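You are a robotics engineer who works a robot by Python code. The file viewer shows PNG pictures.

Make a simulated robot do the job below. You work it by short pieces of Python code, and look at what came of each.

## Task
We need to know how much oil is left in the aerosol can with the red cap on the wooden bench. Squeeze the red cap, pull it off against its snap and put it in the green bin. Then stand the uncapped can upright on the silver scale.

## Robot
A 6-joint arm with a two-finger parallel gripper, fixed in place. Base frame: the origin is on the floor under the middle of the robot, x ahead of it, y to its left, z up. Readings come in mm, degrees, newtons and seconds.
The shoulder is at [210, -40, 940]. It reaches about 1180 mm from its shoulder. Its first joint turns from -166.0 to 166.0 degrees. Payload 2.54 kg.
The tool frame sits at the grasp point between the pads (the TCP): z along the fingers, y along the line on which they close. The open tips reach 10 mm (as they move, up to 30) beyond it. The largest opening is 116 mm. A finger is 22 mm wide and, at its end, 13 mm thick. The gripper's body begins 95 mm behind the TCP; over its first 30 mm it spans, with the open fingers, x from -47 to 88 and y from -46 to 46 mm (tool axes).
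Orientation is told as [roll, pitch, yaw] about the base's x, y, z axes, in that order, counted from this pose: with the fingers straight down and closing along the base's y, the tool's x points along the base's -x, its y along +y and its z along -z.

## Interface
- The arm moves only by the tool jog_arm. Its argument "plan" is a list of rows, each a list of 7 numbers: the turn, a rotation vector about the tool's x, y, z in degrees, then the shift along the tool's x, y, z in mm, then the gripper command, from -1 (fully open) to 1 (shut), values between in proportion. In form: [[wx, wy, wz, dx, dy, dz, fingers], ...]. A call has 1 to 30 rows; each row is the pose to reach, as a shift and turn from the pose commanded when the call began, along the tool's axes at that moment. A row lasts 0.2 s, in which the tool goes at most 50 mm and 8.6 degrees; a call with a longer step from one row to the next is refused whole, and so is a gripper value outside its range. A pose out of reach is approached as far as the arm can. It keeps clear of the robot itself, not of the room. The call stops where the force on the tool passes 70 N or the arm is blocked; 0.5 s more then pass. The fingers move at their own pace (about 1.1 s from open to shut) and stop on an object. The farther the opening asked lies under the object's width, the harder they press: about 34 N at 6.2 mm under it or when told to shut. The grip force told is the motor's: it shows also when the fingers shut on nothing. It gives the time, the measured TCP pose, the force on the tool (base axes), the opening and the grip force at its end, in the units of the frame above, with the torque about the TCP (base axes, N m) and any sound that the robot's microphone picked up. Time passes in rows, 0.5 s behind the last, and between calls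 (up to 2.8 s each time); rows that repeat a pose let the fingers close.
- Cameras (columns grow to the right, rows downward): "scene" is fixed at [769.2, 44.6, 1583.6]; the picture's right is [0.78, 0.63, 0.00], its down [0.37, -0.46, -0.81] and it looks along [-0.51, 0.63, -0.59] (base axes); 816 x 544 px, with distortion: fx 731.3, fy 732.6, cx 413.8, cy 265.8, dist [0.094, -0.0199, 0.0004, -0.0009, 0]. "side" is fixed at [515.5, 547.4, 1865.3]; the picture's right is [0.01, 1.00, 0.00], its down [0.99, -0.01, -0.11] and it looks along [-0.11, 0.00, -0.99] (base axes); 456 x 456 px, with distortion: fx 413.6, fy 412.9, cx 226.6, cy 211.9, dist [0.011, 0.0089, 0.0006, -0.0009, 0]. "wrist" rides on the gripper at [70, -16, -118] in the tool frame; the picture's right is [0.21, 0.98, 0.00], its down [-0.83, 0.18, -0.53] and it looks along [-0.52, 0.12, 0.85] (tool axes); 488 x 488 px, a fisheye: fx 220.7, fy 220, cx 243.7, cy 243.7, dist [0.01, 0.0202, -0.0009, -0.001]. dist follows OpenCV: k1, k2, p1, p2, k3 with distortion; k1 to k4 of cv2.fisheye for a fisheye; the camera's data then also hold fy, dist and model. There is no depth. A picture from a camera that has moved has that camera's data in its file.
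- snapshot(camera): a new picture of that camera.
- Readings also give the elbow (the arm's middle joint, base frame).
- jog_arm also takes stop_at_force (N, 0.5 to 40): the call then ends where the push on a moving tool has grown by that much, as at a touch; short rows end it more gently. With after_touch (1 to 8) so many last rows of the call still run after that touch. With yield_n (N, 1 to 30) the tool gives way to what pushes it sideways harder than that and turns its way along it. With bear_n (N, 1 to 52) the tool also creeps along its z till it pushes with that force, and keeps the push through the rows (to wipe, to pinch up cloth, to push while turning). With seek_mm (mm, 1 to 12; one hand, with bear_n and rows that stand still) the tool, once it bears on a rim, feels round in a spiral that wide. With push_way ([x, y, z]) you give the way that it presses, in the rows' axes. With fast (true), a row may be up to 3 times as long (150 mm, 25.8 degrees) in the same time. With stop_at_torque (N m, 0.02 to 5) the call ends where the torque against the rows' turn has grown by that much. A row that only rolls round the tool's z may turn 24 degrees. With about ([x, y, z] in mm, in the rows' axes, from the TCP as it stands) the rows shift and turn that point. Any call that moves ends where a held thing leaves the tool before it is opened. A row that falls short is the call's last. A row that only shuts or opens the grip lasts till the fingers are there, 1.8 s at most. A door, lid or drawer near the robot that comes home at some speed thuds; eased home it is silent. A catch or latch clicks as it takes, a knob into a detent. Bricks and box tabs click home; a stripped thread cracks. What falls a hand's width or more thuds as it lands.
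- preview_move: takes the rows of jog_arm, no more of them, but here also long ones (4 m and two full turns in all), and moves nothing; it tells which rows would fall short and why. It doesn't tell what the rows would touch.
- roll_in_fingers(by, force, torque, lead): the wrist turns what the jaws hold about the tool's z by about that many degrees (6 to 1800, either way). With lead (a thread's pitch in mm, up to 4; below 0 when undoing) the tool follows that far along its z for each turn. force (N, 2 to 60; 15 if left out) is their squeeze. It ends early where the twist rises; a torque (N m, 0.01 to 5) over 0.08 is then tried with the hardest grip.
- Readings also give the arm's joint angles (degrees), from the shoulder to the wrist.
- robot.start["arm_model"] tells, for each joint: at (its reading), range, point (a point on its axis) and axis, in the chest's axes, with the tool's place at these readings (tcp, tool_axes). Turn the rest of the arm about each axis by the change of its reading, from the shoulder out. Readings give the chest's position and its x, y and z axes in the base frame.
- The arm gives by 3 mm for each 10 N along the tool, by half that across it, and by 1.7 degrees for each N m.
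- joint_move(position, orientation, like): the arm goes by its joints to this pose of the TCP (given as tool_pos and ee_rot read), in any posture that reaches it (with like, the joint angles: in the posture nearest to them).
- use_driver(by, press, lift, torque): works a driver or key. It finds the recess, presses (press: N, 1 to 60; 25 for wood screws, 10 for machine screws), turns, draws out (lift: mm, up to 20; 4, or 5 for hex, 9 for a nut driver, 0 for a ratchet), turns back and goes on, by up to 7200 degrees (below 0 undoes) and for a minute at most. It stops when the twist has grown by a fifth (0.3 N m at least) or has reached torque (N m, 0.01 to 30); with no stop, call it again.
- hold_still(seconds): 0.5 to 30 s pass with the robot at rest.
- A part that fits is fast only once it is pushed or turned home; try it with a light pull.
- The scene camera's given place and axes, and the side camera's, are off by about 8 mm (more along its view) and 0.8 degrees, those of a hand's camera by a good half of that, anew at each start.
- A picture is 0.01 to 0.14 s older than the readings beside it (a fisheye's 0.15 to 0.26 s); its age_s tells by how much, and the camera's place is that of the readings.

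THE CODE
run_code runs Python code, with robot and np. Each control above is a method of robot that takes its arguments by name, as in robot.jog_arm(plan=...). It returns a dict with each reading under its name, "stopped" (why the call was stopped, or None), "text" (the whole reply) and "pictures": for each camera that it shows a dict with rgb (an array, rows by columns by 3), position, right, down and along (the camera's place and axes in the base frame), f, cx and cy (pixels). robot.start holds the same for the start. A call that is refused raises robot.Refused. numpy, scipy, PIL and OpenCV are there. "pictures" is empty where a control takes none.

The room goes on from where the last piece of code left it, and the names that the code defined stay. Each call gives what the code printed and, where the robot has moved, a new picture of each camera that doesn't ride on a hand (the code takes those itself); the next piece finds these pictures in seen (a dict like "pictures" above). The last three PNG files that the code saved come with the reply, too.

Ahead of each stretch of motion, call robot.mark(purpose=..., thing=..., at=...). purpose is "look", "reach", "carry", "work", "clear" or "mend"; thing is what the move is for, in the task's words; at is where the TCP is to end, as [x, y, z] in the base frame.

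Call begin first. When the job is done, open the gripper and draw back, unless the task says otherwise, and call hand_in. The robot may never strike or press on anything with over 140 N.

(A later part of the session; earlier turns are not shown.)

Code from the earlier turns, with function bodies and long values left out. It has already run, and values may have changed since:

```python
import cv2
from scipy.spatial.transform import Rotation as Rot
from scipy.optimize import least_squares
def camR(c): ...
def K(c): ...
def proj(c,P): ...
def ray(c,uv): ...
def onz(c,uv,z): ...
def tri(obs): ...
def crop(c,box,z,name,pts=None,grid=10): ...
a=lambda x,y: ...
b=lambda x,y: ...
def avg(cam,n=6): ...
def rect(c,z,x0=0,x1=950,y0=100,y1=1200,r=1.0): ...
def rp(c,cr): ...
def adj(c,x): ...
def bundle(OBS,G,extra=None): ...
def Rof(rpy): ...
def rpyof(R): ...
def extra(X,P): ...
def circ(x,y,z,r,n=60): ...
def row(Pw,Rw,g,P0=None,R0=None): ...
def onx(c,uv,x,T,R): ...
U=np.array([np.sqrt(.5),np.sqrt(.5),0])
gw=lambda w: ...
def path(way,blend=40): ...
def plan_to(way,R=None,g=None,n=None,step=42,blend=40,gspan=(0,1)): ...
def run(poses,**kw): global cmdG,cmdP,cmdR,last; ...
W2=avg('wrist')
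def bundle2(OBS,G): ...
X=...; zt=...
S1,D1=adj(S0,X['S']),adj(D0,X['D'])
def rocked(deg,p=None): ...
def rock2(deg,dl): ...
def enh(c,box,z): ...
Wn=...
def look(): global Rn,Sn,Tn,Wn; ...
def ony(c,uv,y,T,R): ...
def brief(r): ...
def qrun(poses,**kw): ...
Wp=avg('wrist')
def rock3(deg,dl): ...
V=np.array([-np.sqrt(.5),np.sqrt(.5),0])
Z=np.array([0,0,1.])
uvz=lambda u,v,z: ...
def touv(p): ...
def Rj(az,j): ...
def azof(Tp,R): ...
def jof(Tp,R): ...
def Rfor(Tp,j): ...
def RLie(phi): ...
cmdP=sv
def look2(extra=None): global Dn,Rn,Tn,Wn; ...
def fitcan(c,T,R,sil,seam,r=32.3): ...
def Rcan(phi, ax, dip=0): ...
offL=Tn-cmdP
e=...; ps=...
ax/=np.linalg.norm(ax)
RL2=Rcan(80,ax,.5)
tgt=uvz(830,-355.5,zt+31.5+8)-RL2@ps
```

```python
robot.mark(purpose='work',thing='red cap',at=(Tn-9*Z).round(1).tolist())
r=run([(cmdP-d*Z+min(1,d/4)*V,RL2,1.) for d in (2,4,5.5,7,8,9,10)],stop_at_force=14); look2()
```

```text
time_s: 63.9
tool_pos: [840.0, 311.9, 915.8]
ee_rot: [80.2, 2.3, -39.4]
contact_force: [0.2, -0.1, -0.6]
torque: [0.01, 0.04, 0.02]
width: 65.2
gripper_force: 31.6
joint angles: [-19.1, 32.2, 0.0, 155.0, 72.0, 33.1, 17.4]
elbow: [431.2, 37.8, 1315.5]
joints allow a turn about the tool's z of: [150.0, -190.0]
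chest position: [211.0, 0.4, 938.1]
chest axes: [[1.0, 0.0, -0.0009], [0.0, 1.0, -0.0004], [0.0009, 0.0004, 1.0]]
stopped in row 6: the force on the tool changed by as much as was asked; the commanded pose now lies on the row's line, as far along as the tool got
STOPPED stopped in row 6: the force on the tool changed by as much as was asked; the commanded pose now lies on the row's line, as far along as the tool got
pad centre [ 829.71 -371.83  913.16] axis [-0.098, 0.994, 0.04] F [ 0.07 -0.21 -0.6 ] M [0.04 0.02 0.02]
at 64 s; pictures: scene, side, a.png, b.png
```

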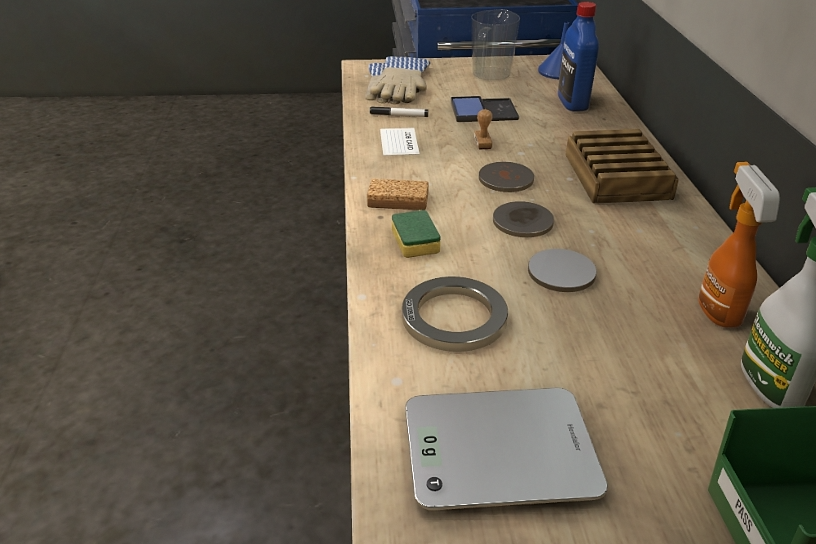

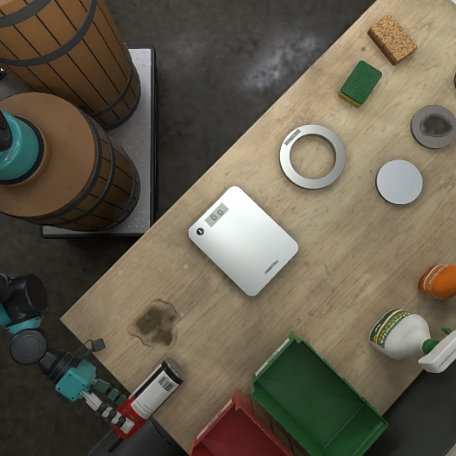

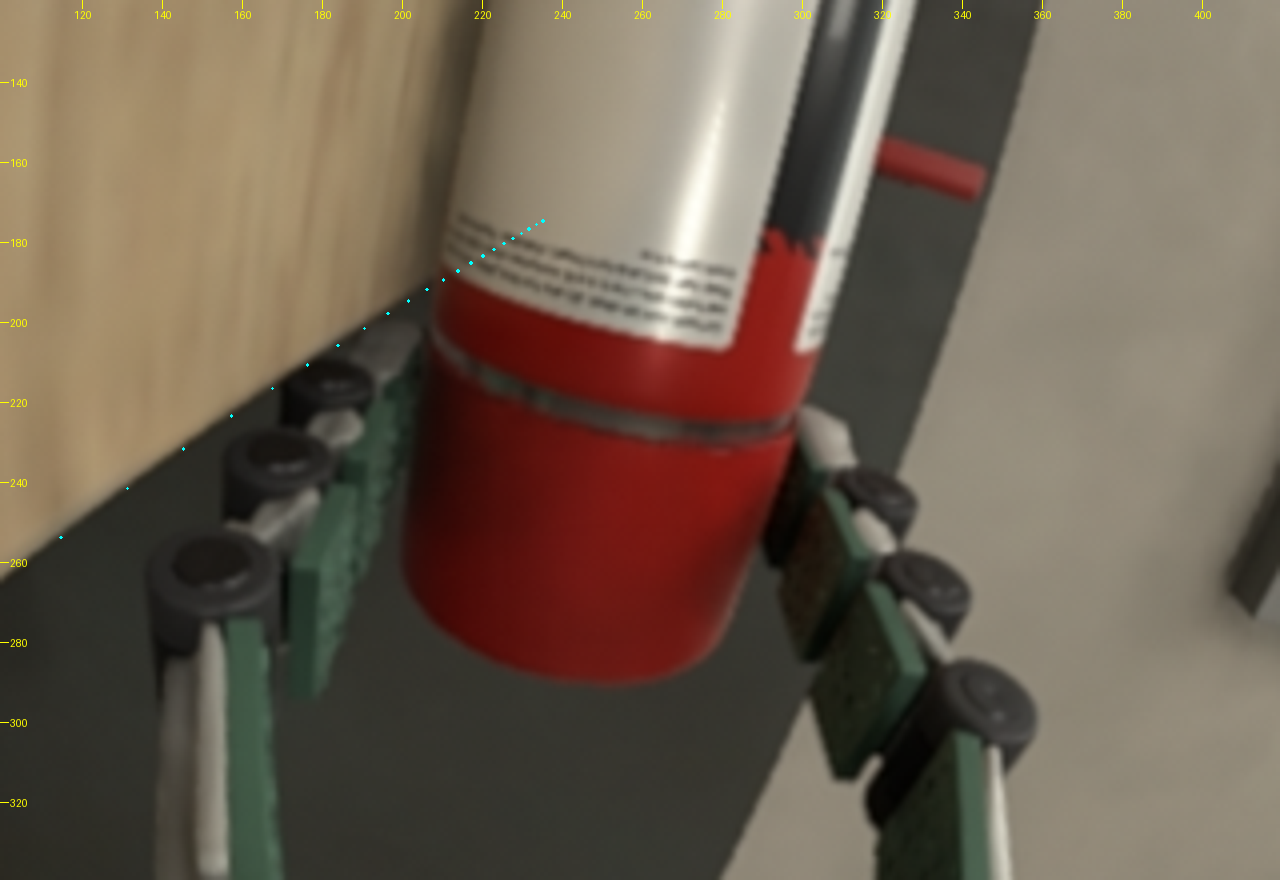

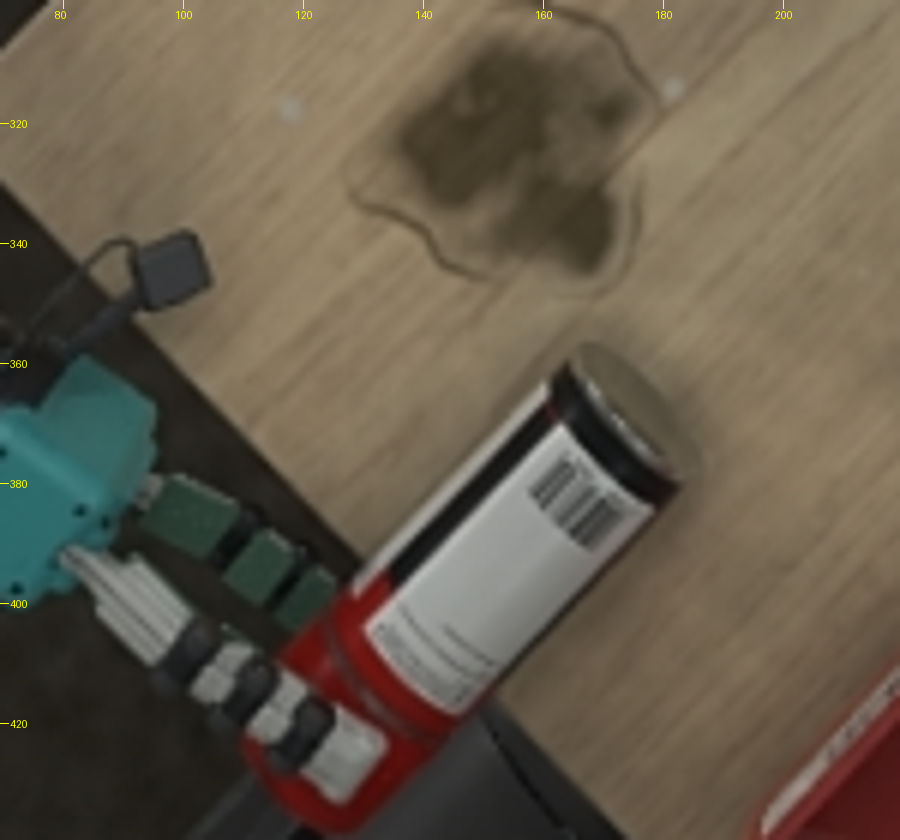

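```python
L0=cmdP.copy()
def lp(down,pull,dip):
    Q=Rot.from_rotvec(-np.radians(dip)*U).as_matrix(); return (L0-down*Z-pull*V,Q@RL2,1.)
robot.mark(purpose='work',thing='red cap',at=(Tn-5*V-Z).round(1).tolist())
r=run([lp(1.5,0,.2),lp(3,.3,.5),lp(4,1.3,.8),lp(4.5,2.5,1),lp(5,3.8,1.1),lp(5.3,5,1.2)]); look2()
```

```text
time_s: 65.4
tool_pos: [843.0, 309.7, 913.1]
ee_rot: [80.3, 0.7, -39.2]
contact_force: [1.7, 2.0, 12.0]
torque: [0.3, -0.03, 0.0]
width: 64.6
gripper_force: 31.4
joint angles: [-18.6, 32.7, 0.0, 155.3, 72.3, 33.5, 15.6]
elbow: [436.6, 37.5, 1314.3]
joints allow a turn about the tool's z of: [150.0, -180.0]
chest position: [210.4, 0.9, 938.1]
chest axes: [[1.0, -0.0001, -0.0006], [0.0001, 1.0, -0.0001], [0.0006, 0.0001, 1.0]]
heard: pop
pad centre [ 830.28 -375.52  910.49] axis [-0.101, 0.995, 0.012] F [ 2.62  0.21 12.  ] M [ 0.19 -0.23  0.  ]
at 65 s; pictures: scene, side, a.png, b.png
```

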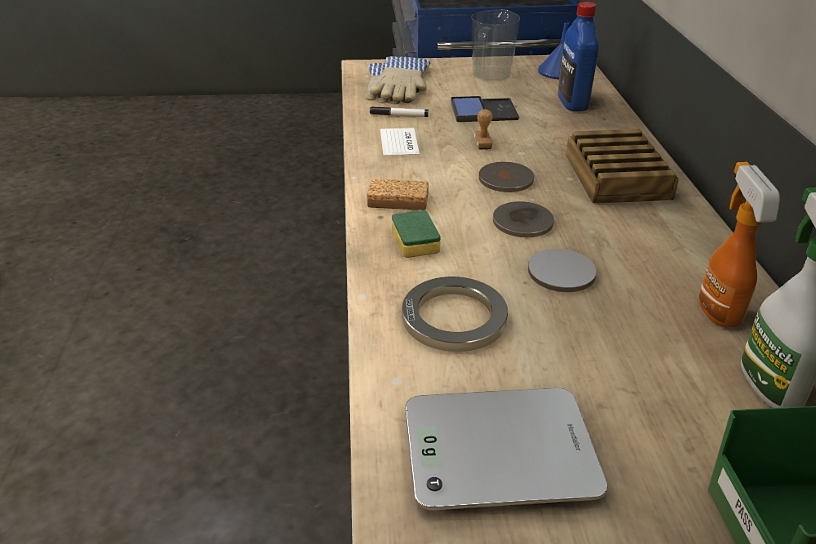

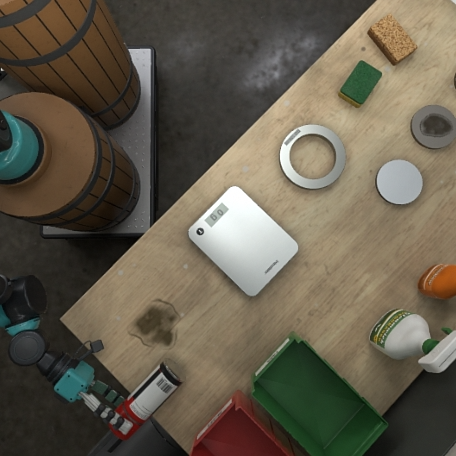

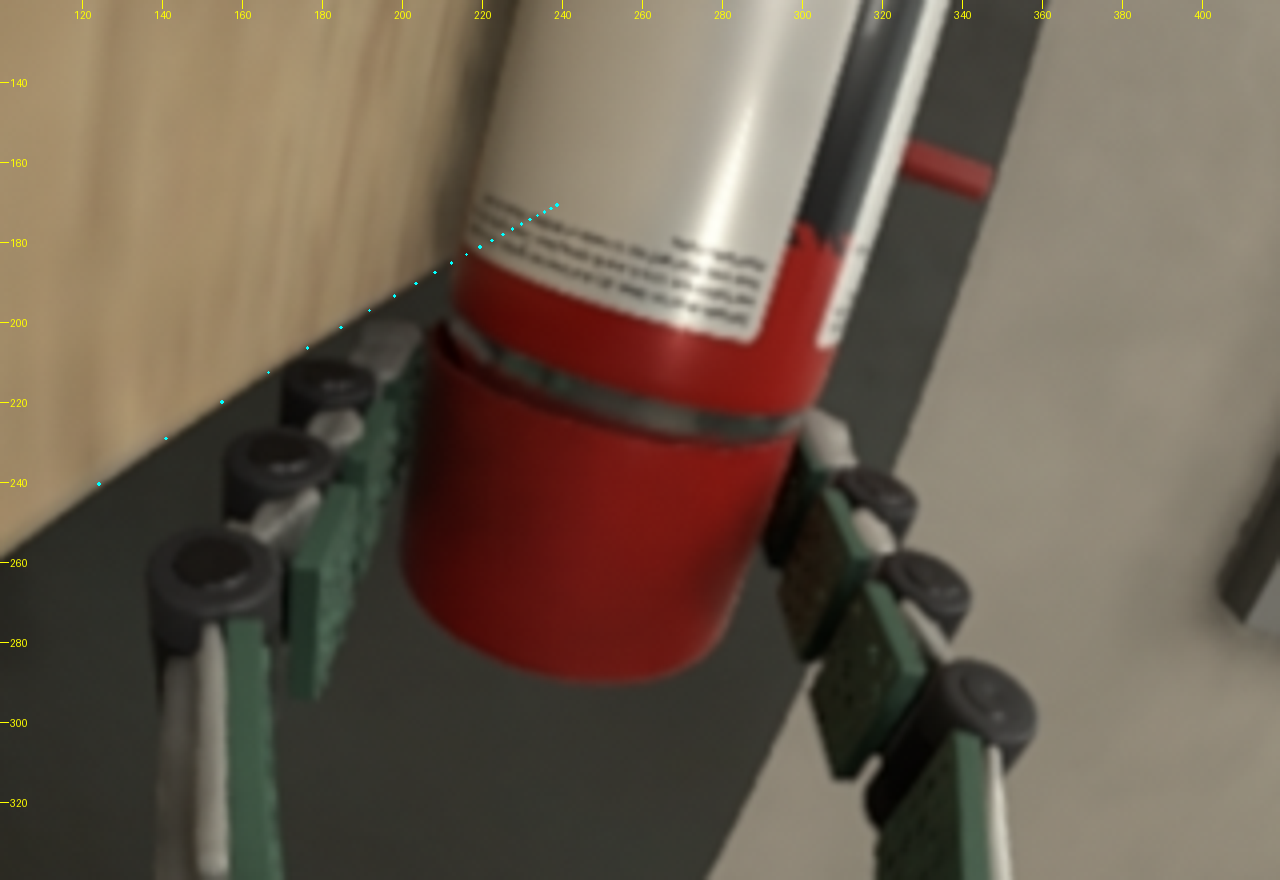

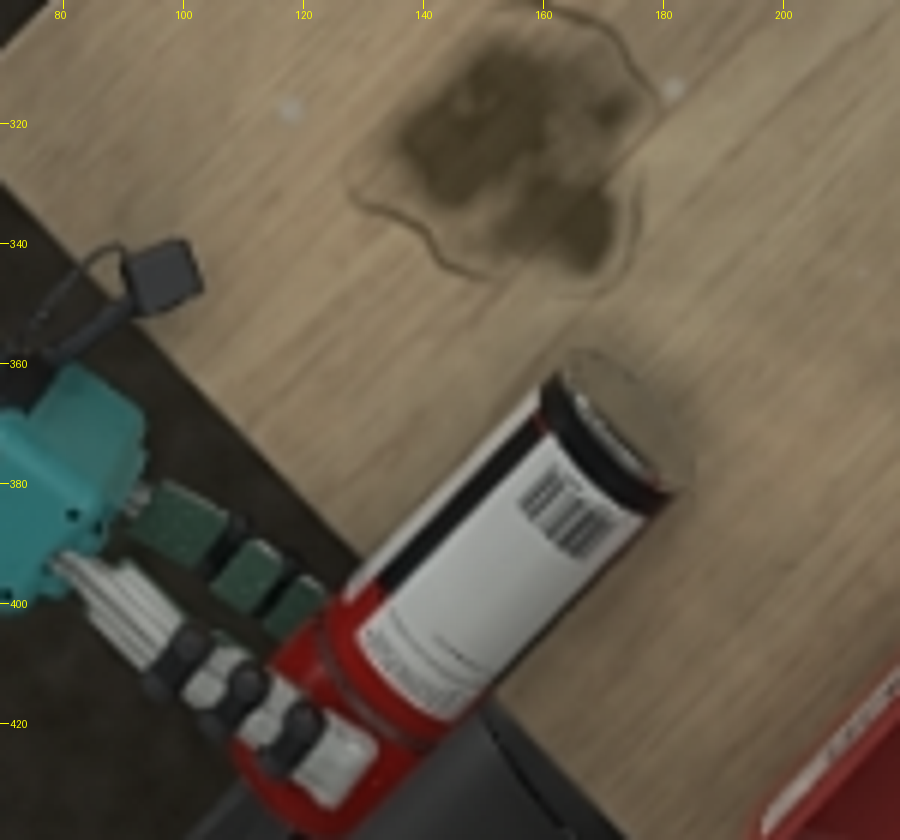

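```python
robot.mark(purpose='work',thing='red cap',at=(Tn-7*V+2*Z).round(1).tolist())
r=run([lp(4.5,5.2,1.1),lp(3.5,5.6,1),lp(2.5,6.1,.9),lp(1.7,6.8,.8),lp(1,7.8,.7),lp(.6,9,.7),lp(.4,10.5,.7),lp(.3,12,.7)]); look2()
```

```text
time_s: 67.5
tool_pos: [847.6, 304.8, 915.9]
ee_rot: [79.7, 0.5, -39.2]
contact_force: [0.1, 0.0, 0.5]
torque: [-0.01, 0.02, -0.03]
width: 64.6
gripper_force: 31.4
joint angles: [-18.1, 32.1, 0.0, 154.0, 71.5, 34.2, 15.9]
elbow: [436.1, 32.2, 1314.3]
joints allow a turn about the tool's z of: [150.0, -180.0]
chest position: [210.6, 1.1, 938.0]
chest axes: [[1.0, 0.0, -0.0009], [0.0, 1.0, -0.0003], [0.0009, 0.0003, 1.0]]
pad centre [ 830.04 -382.25  913.13] axis [-0.101, 0.995, 0.009] F [ 0.07 -0.07  0.5 ] M [ 0.01  0.02 -0.03]
at 67 s; pictures: scene, side, a.png, b.png
```

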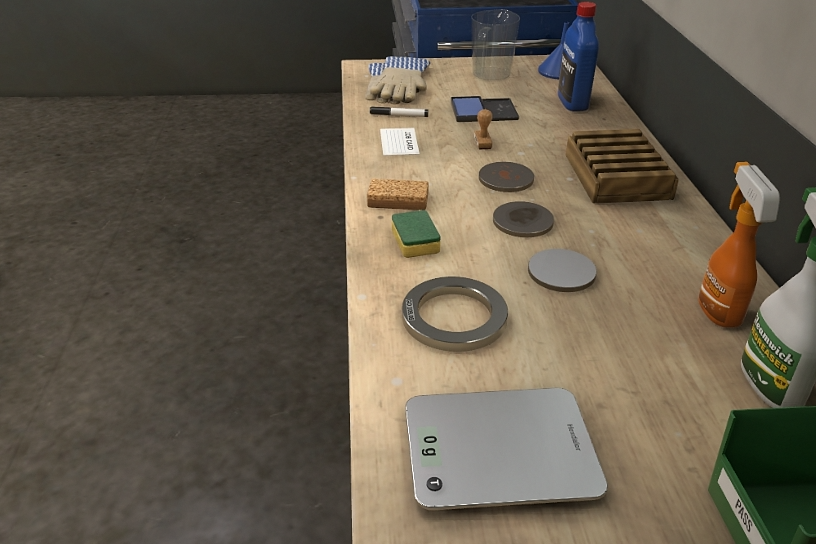

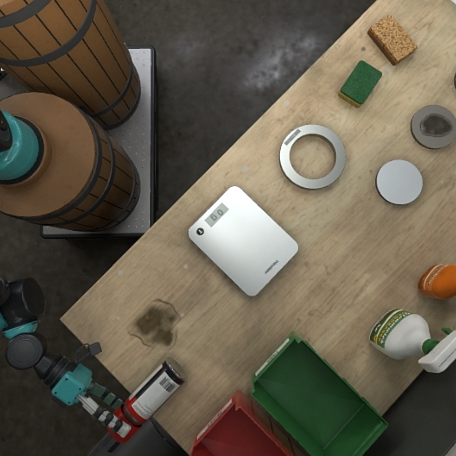

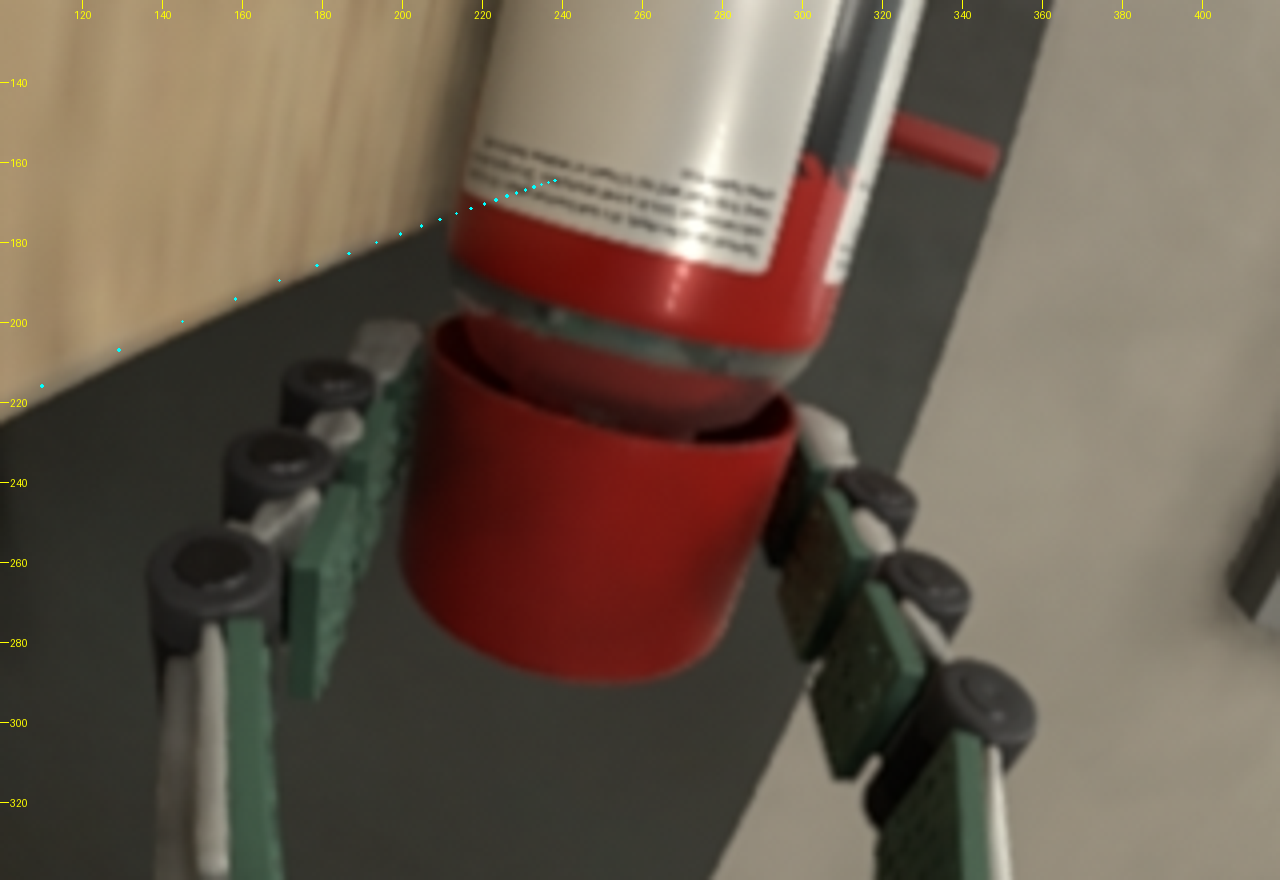

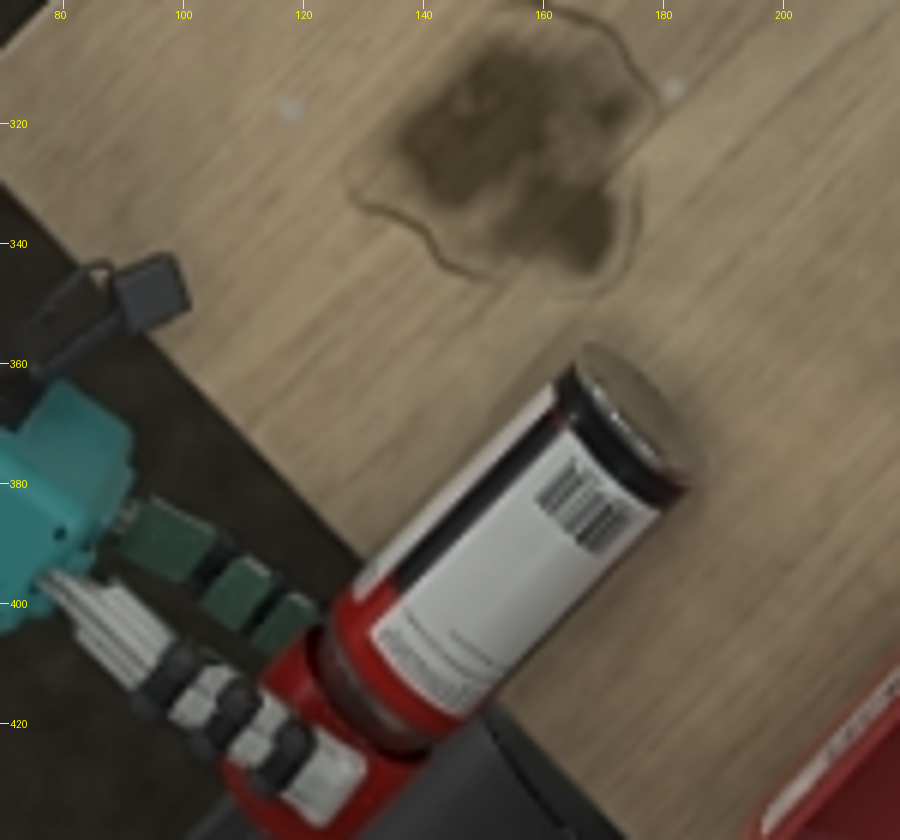

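```python
Dprev=Dn
robot.mark(purpose='work',thing='red cap',at=(Tn-50*V+3*Z).round(1).tolist())
r=run(plan_to([cmdP-8*V+2*Z,cmdP-50*V+3*Z],n=7,blend=4)); look2()
def shift(c0,c1,box=(156,372,176,394)):
    g0=cv2.resize(c0['rgb'].astype(np.float32).mean(2),None,fx=8,fy=8,interpolation=cv2.INTER_CUBIC); g1=cv2.resize(c1['rgb'].astype(np.float32).mean(2),None,fx=8,fy=8,interpolation=cv2.INTER_CUBIC)
    x0,y0,x1,y1=[8*k for k in box]; m=cv2.matchTemplate(g1[y0-120:y1+120,x0-120:x1+120],g0[y0:y1,x0:x1],cv2.TM_CCOEFF_NORMED)
    _,mx,_,loc=cv2.minMaxLoc(m); return (np.array(loc)-120)/8,mx
print(shift(Dprev,Dn)); crop(Wn,(100,20,400,310),4,'a.png',grid=20); crop(Dn,(60,320,220,456),6,'b.png',grid=20)
```

```text
time_s: 69.2
tool_pos: [883.6, 268.4, 919.2]
ee_rot: [79.6, 0.4, -39.1]
contact_force: [-0.2, -0.1, 0.3]
torque: [0.0, -0.01, 0.0]
width: 64.6
gripper_force: 31.3
joint angles: [-13.2, 33.4, 0.0, 151.3, 73.4, 38.9, 13.4]
elbow: [447.4, 15.2, 1309.7]
joints allow a turn about the tool's z of: [160.0, -180.0]
chest position: [210.7, 1.0, 938.0]
chest axes: [[1.0, 0.0, -0.0009], [0.0, 1.0, -0.0002], [0.0009, 0.0002, 1.0]]
pad centre [ 829.75 -433.43  916.4 ] axis [-0.103, 0.995, 0.007] F [-0.21  0.07  0.3 ] M [-0.01 -0.01  0.  ]
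(array([0., 0.]), 0.9982179999351501)
at 69 s; pictures: scene, side, a.png, b.png
```

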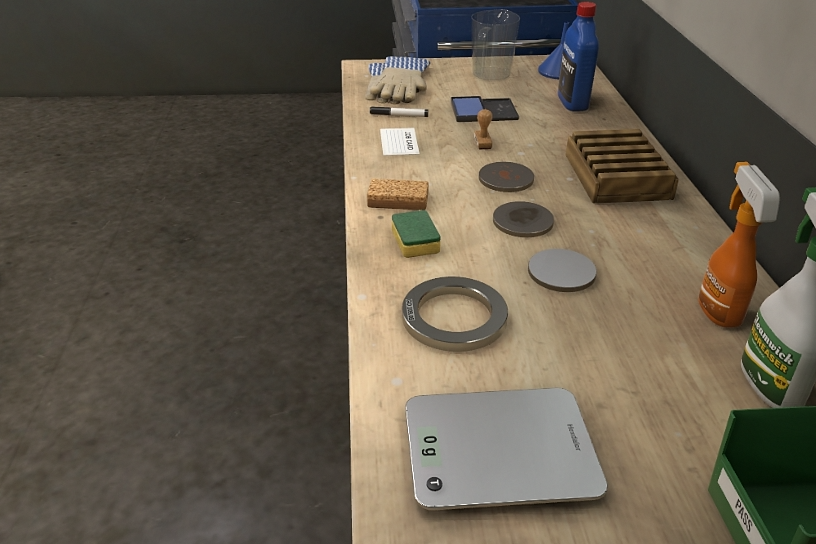

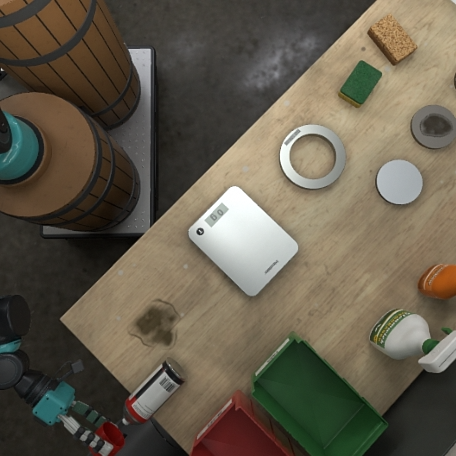

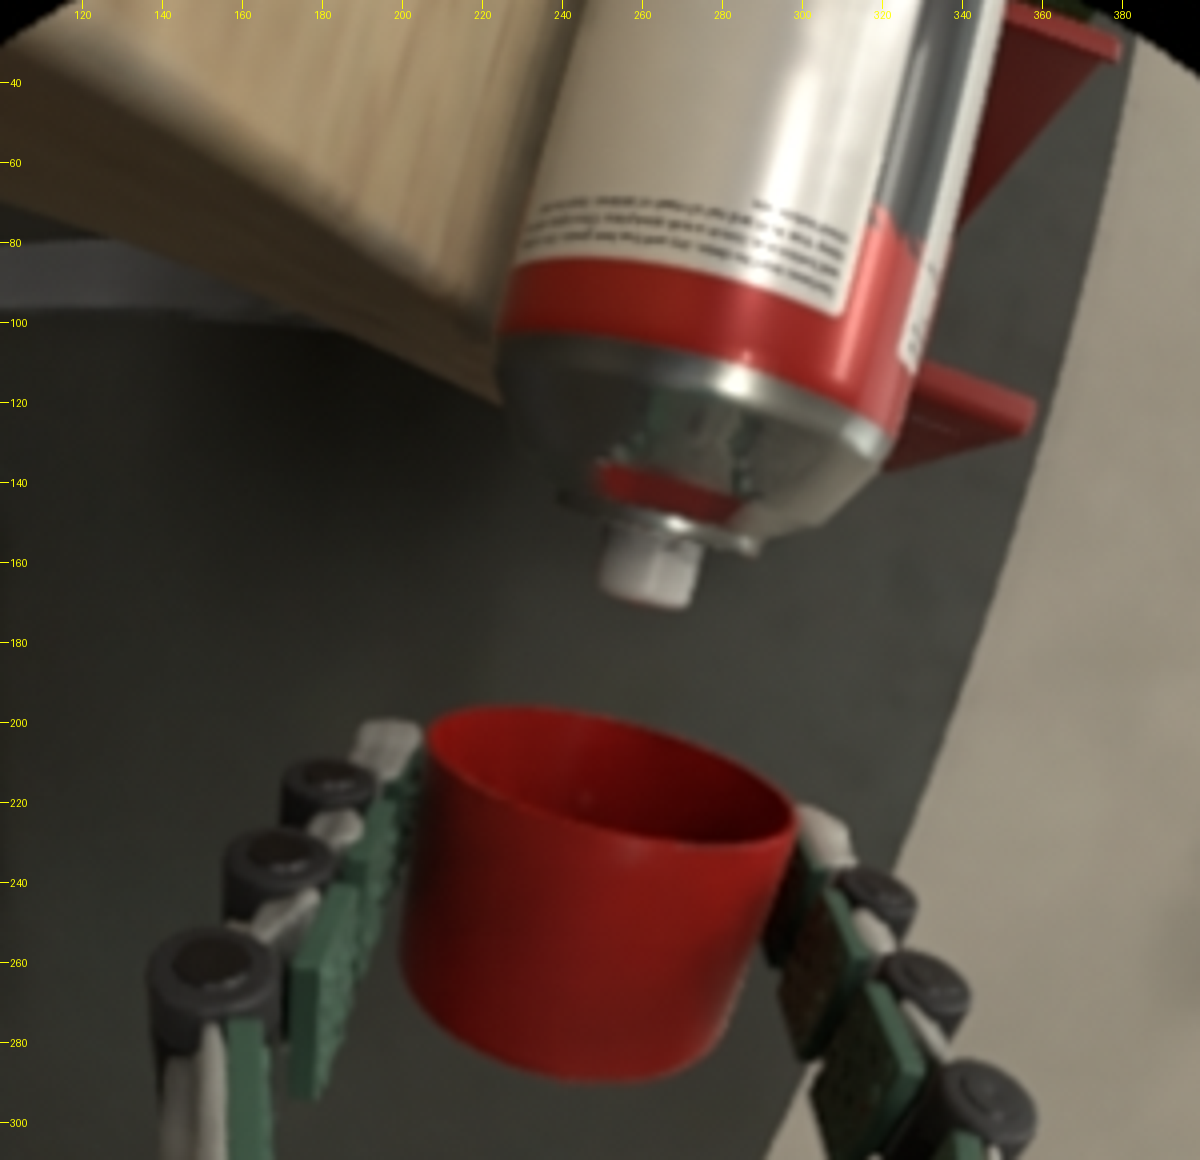

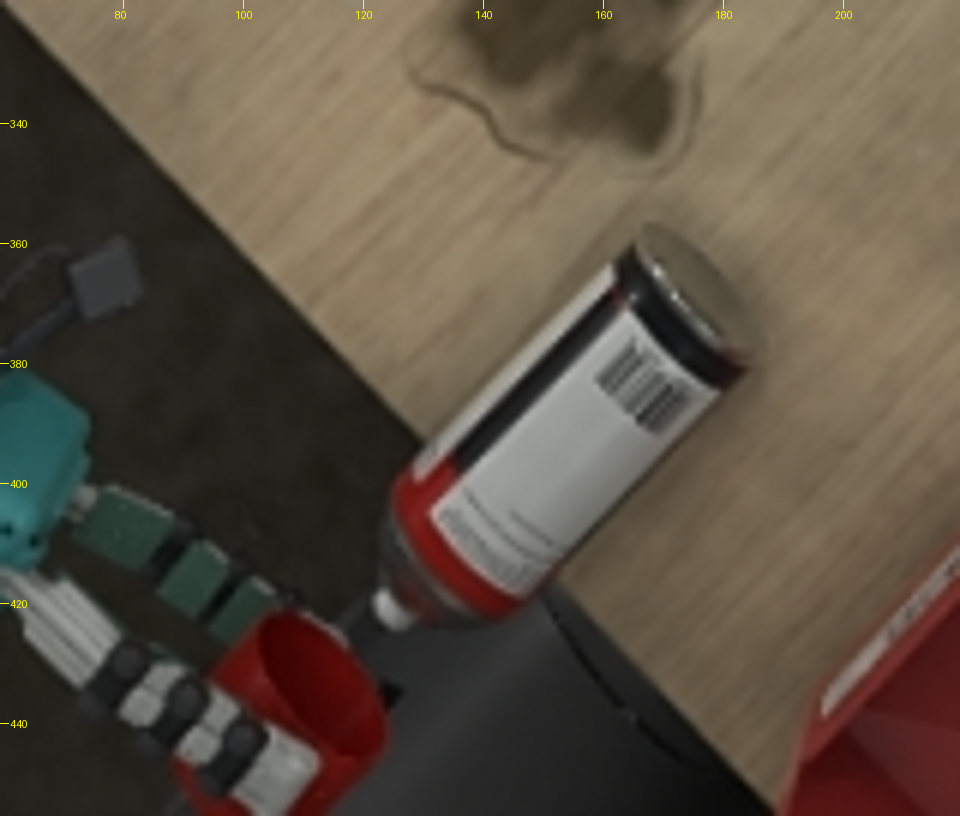

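```python
Wa=adj(W2,X['W'])
for nm,o in (('left top',[(S1,a(1466,823)),(D1,(302,339)),(Wa,(78,193))]),('right top',[(D1,(251,393)),(Wa,(16.5,184.5))]),('floor back right',[(D1,(323.5,448)),(Wa,(88,222))])):
    q,e=tri(o); print(nm,touv(q),e)
fl=touv([onz(D1,u,zt+4) for u in [(363.5,403.5),(323.5,448),(253,377.5)]]); print(fl)
vb=(fl[0,1]+fl[1,1])/2; ub=(fl[1,0]+fl[2,0])/2; print(ub,vb)
assert abs(vb+66)<5 and abs(ub-1087)<10
RB=Rof([0,-45,45]); hb=uvz(ub-25,vb,1062)
poses=plan_to([uvz(825,-440,1050),uvz(930,-130,1080),hb],RB,blend=80)
pv=robot.preview_move(plan=[row(*q) for q in poses]); print(len(poses),pv['text'])
if 'every row is in reach' in pv['text']:
    robot.mark(purpose='carry',thing='red cap',at=hb.round(1).tolist())
    Dprev=Dn; r=run(poses); look2(); print(shift(Dprev,Dn))
    E=[uvz(u,vb+s_*66,zt+4) for u in range(980,1200,10) for s_ in (-1,0,1)]
    crop(Wn,(0,0,488,488),2,'a.png',proj(Wn,E),grid=20); crop(Dn,(200,280,410,456),5,'b.png',grid=20)
```

```text
left top [ 968.31   11.89 1001.65] [array([-0.7, -0.3]), array([-0.1,  0.4]), array([ 0.2, -0. ])]
right top [ 966.22 -133.94 1003.92] [array([0.2, 0.1]), array([-0.2, -0.2])]
floor back right [1191.31 -128.49  885.16] [array([-0.1, -0. ]), array([0., 0.])]
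[[1193.86    3.54  880.69]
 [1193.46 -129.12  880.69]
 [ 976.84 -130.08  880.69]]
1085.1480155924482 -62.78947611698849
22 every row is in reach
time_s: 74.5
tool_pos: [795.0, 705.2, 1060.8]
ee_rot: [0.3, -44.8, 44.6]
contact_force: [-0.2, -0.6, 0.1]
torque: [0.0, -0.06, -0.01]
width: 64.6
gripper_force: 31.0
joint angles: [-53.4, 39.1, 0.0, 97.0, -8.1, 45.7, 11.9]
elbow: [377.4, 184.2, 1285.2]
joints allow a turn about the tool's z of: [160.0, -180.0]
chest position: [210.1, 1.6, 938.0]
chest axes: [[1.0, 0.0, -0.0008], [0.0, 1.0, -0.0016], [0.0008, 0.0016, 1.0]]
pad centre [1071.72  -63.49 1049.8 ] axis [-0.71, 0.005, -0.705] F [-0.57 -0.28  0.1 ] M [-0.04 -0.04 -0.01]
(array([-12.25,  12.5 ]), 0.7276990413665771)
at 75 s; pictures: scene, side, a.png, b.png
```

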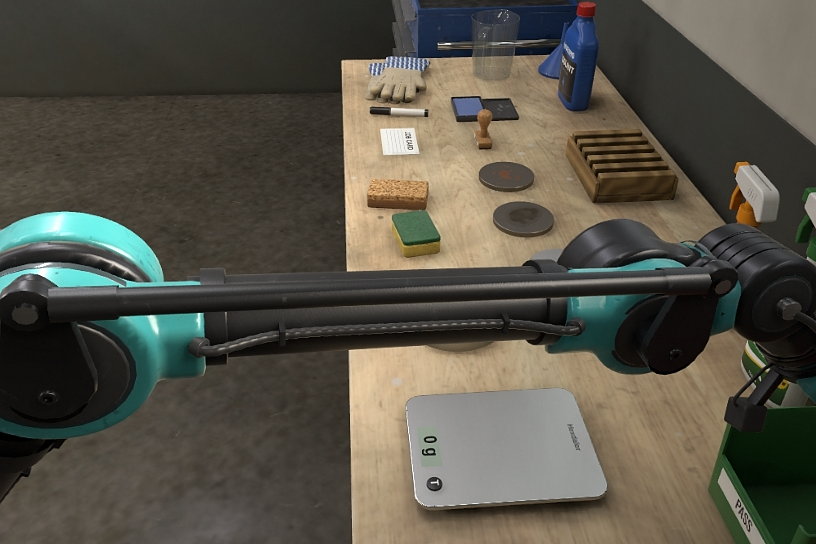

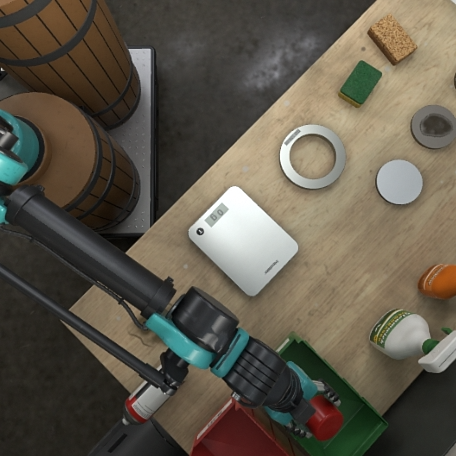

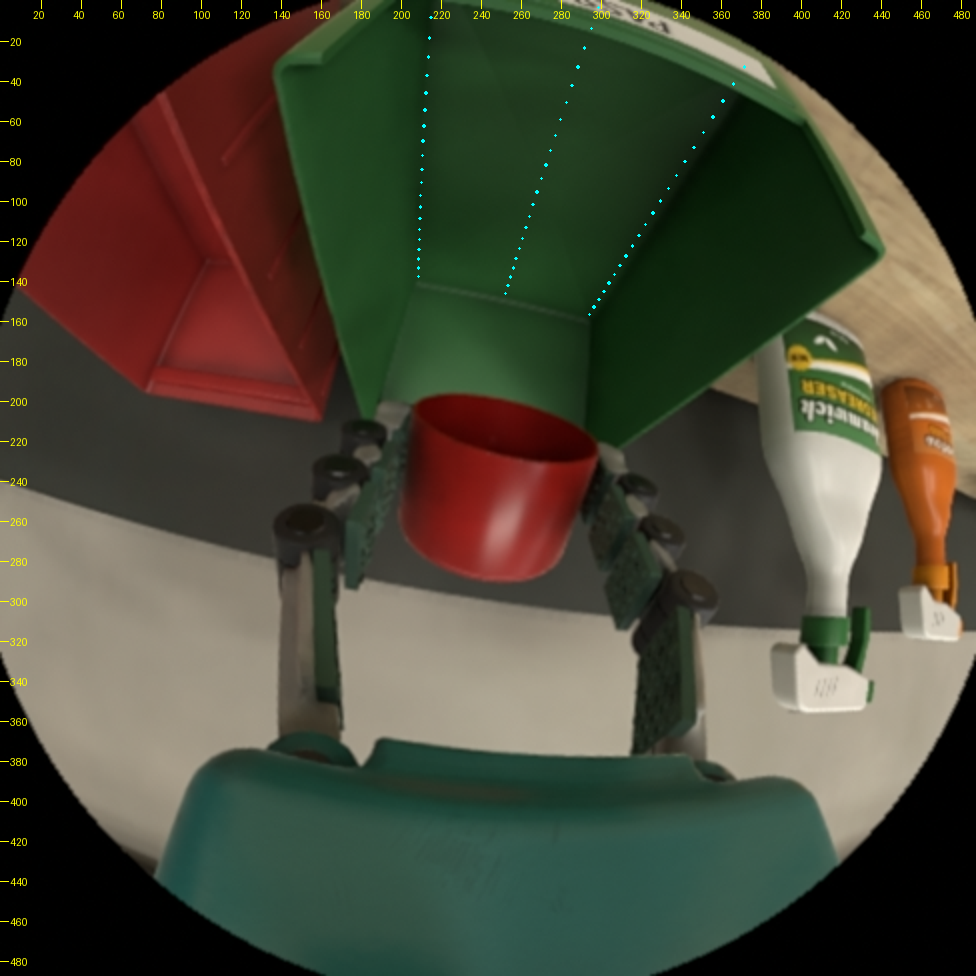

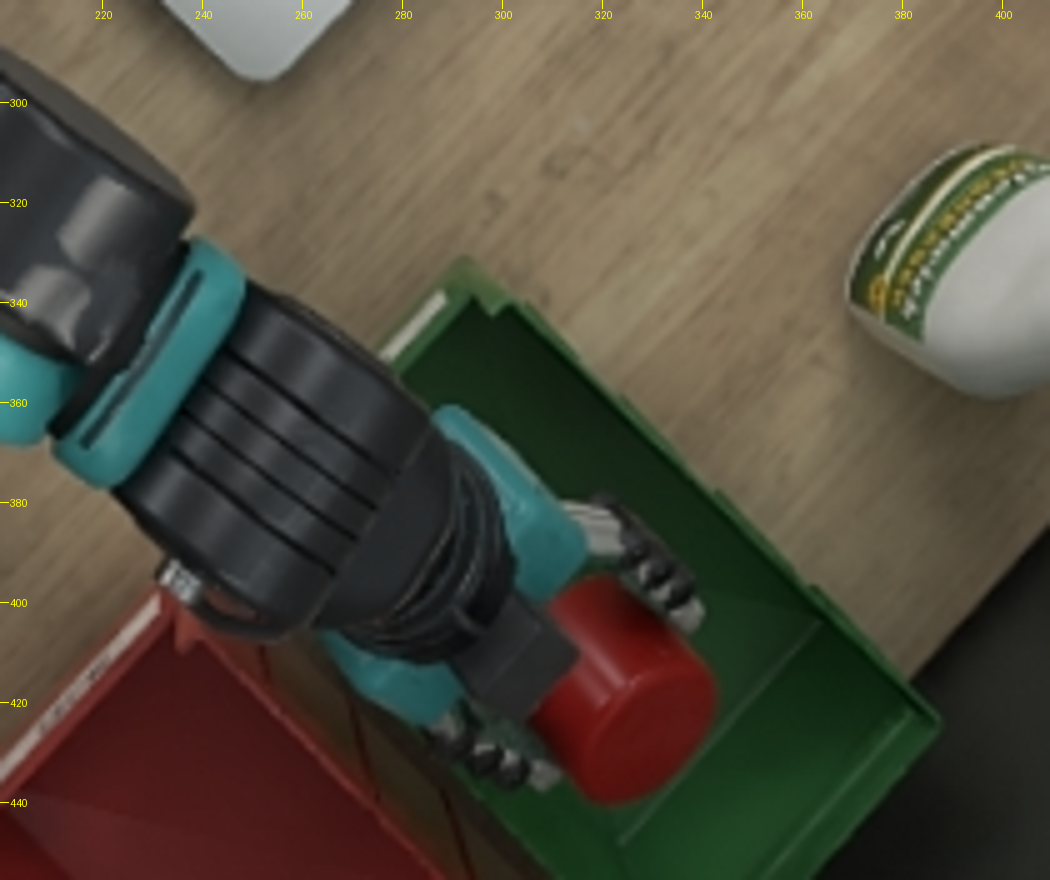

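```python
q,e=tri([(D1,(294,339)),(Wa,(89,170.5)),(Wn,(399,60))]); print('front wall top',touv(q),e, shift(Dprev,Dn,(126,400,146,424)))
assert q[2]<965
lowb=uvz(ub-20,vb+.5,938)
robot.mark(purpose='carry',thing='red cap',at=(lowb-12*Z).round(1).tolist())
r=run(plan_to([lowb],n=8))
if not r['stopped'] and np.linalg.norm(r['contact_force'])<2.5:
    r=run([(lowb-d*Z,RB,1.) for d in (2.5,5,7.5,10,12,14,16)],stop_at_force=4)
look2(); crop(Wn,(0,0,488,488),2,'a.png',grid=20); crop(Dn,(200,280,410,456),5,'b.png',grid=20)
```

```text
front wall top [968.04  -0.71 951.41] [array([-0.2,  0. ]), array([0.4, 1. ]), array([ 0.5, -1.9])] (array([-0.12, -0.12]), 0.9950149655342102)
time_s: 76.6
tool_pos: [795.8, 710.5, 938.1]
ee_rot: [0.3, -44.8, 44.6]
contact_force: [0.7, 0.5, 0.5]
torque: [-0.02, 0.01, 0.04]
width: 64.6
gripper_force: 30.6
joint angles: [-53.5, 44.3, 0.0, 111.5, -8.2, 45.7, 12.0]
elbow: [396.7, 211.2, 1257.6]
joints allow a turn about the tool's z of: [160.0, -180.0]
chest position: [210.1, 1.7, 938.0]
chest axes: [[1.0, 0.0, -0.0008], [0.0, 1.0, -0.0017], [0.0008, 0.0017, 1.0]]
time_s: 78.4
tool_pos: [794.5, 709.5, 928.2]
ee_rot: [0.1, -45.0, 44.9]
contact_force: [-0.1, 0.0, 1.1]
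torque: [0.0, -0.07, -0.01]
width: 64.6
gripper_force: 31.4
joint angles: [-53.6, 44.8, 0.0, 112.6, -8.4, 45.7, 12.1]
elbow: [395.3, 213.8, 1253.7]
joints allow a turn about the tool's z of: [160.0, -180.0]
chest position: [210.1, 1.6, 938.0]
chest axes: [[1.0, 0.0, -0.0008], [0.0, 1.0, -0.0016], [0.0008, 0.0016, 1.0]]
stopped in row 6: the force on the tool changed by as much as was asked; the commanded pose now lies on the row's line, as far along as the tool got
STOPPED stopped in row 6: the force on the tool changed by as much as was asked; the commanded pose now lies on the row's line, as far along as the tool got
pad centre [1074.45  -60.1   917.24] axis [-0.707, 0.001, -0.707] F [-0.07  0.07  1.1 ] M [-0.05 -0.05 -0.01]
at 78 s; pictures: scene, side, a.png, b.png
```

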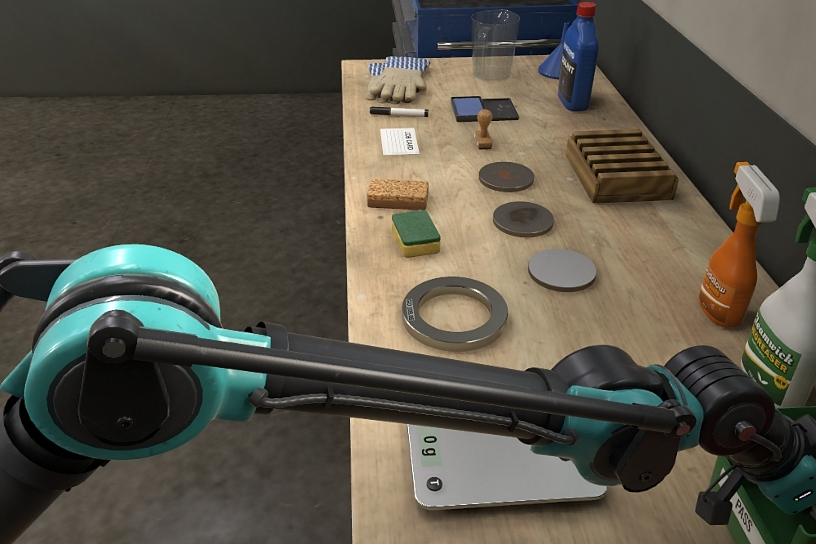

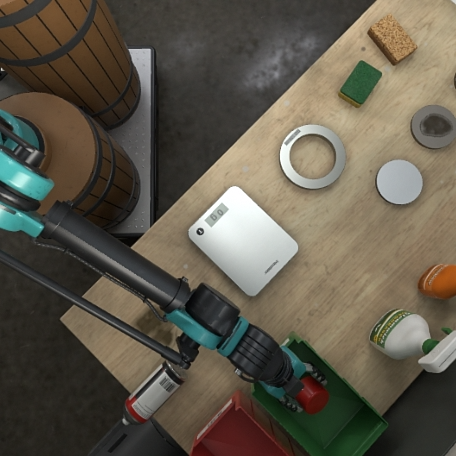

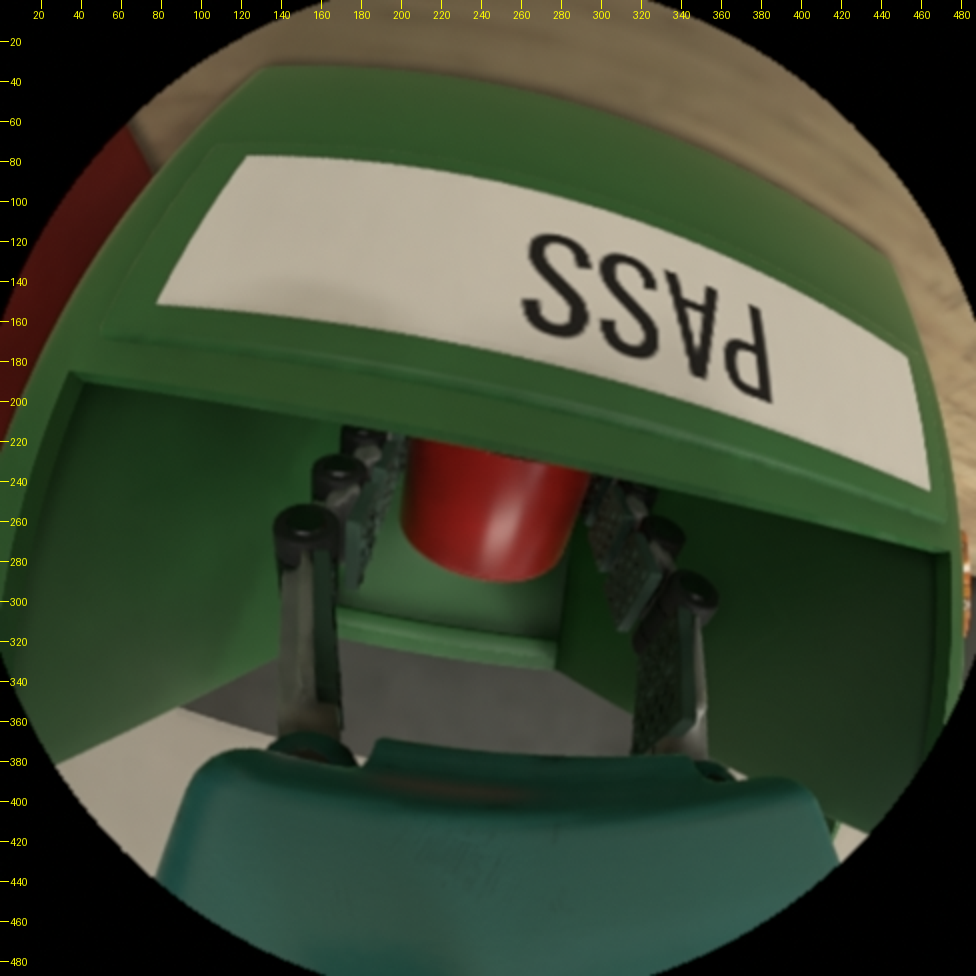

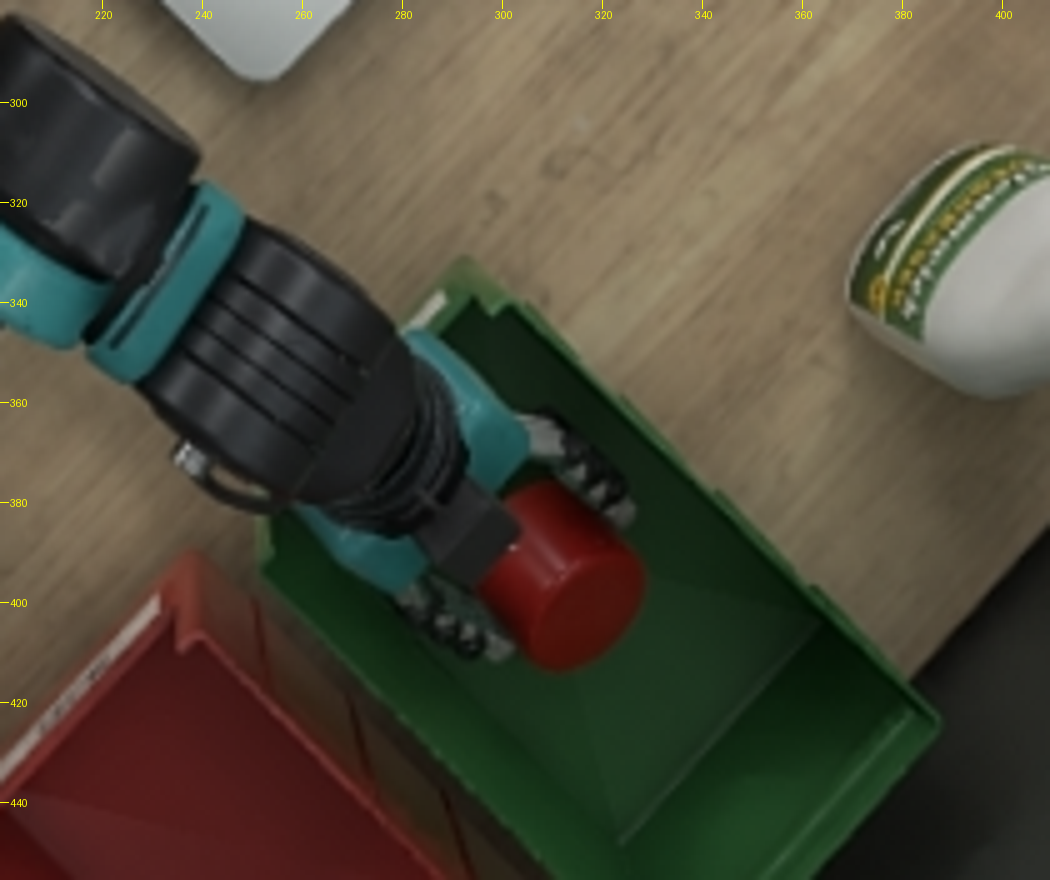

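```python
Dc=Dn
up=uvz(1066,-61.5,1058)
robot.mark(purpose='clear',thing='red cap',at=up.round(1).tolist())
poses=[(cmdP.copy(),RB,gw(75))]*4; cmdG=gw(75)
r=run(poses+plan_to([up],n=6))
RC=Rof([0,-30,135]) @ np.diag([-1.,-1,1]); print(touv(RC.T))
gC=uvz(832,-306,912)-14*RC[:,2]; preC=gC-75*RC[:,2]
if not r['stopped']:
    poses=plan_to([uvz(860,-280,1070),preC],RC,gw(92),blend=60)
    pv=robot.preview_move(plan=[row(*q) for q in poses]+[row(gC,RC,gw(92))]); print(len(poses),pv['text'])
    if 'every row is in reach' in pv['text']:
        robot.mark(purpose='reach',thing='uncapped can',at=preC.round(1).tolist())
        r=run(poses)
look2(); print(shift(Dprev,Dn,(126,400,146,424)))
th=np.linspace(0,2*np.pi,48,endpoint=False)
E=[uvz(832+31.2*np.cos(t),v,911+31.2*np.sin(t)) for t in th for v in (-356,-224)]
crop(Wn,(140,80,380,320),4,'a.png',proj(Wn,E),grid=10); crop(Dn,(200,280,410,456),4,'b.png',grid=20)
```

```text
time_s: 81.3
tool_pos: [796.0, 709.1, 1058.9]
ee_rot: [0.2, -44.7, 45.1]
contact_force: [-0.4, 0.3, 0.1]
torque: [0.01, 0.0, 0.01]
width: 74.8
gripper_force: 0.1
joint angles: [-53.4, 40.1, 0.0, 96.6, -7.8, 45.8, 11.4]
elbow: [382.8, 189.6, 1282.7]
joints allow a turn about the tool's z of: [160.0, -180.0]
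chest position: [210.1, 1.6, 938.0]
chest axes: [[1.0, 0.0, -0.0008], [0.0, 1.0, -0.0016], [0.0008, 0.0016, 1.0]]
[[ 0.    0.87  0.5 ]
 [ 1.   -0.    0.  ]
 [ 0.    0.5  -0.87]]
26 every row is in reach
time_s: 86.8
tool_pos: [837.1, 341.4, 988.1]
ee_rot: [-0.5, 30.0, -45.1]
contact_force: [0.0, 0.1, -0.6]
torque: [0.03, -0.02, 0.05]
width: 91.9
gripper_force: 0.0
joint angles: [-22.4, 39.9, 0.0, 101.5, 27.9, 101.4, 70.2]
elbow: [474.7, 67.5, 1281.8]
joints allow a turn about the tool's z of: [100.0, -240.0]
chest position: [211.5, 0.5, 938.8]
chest axes: [[1.0, 0.0, -0.001], [0.0, 1.0, -0.0007], [0.001, 0.0007, 1.0]]
pad centre [ 833.2  -342.76  974.68] axis [0.002, 0.866, 0.5] F [ 0.07  0.07 -0.6 ] M [ 0.01 -0.04  0.05]
(array([-0.12, -0.12]), 0.9934492707252502)
at 87 s; pictures: scene, side, a.png, b.png
```

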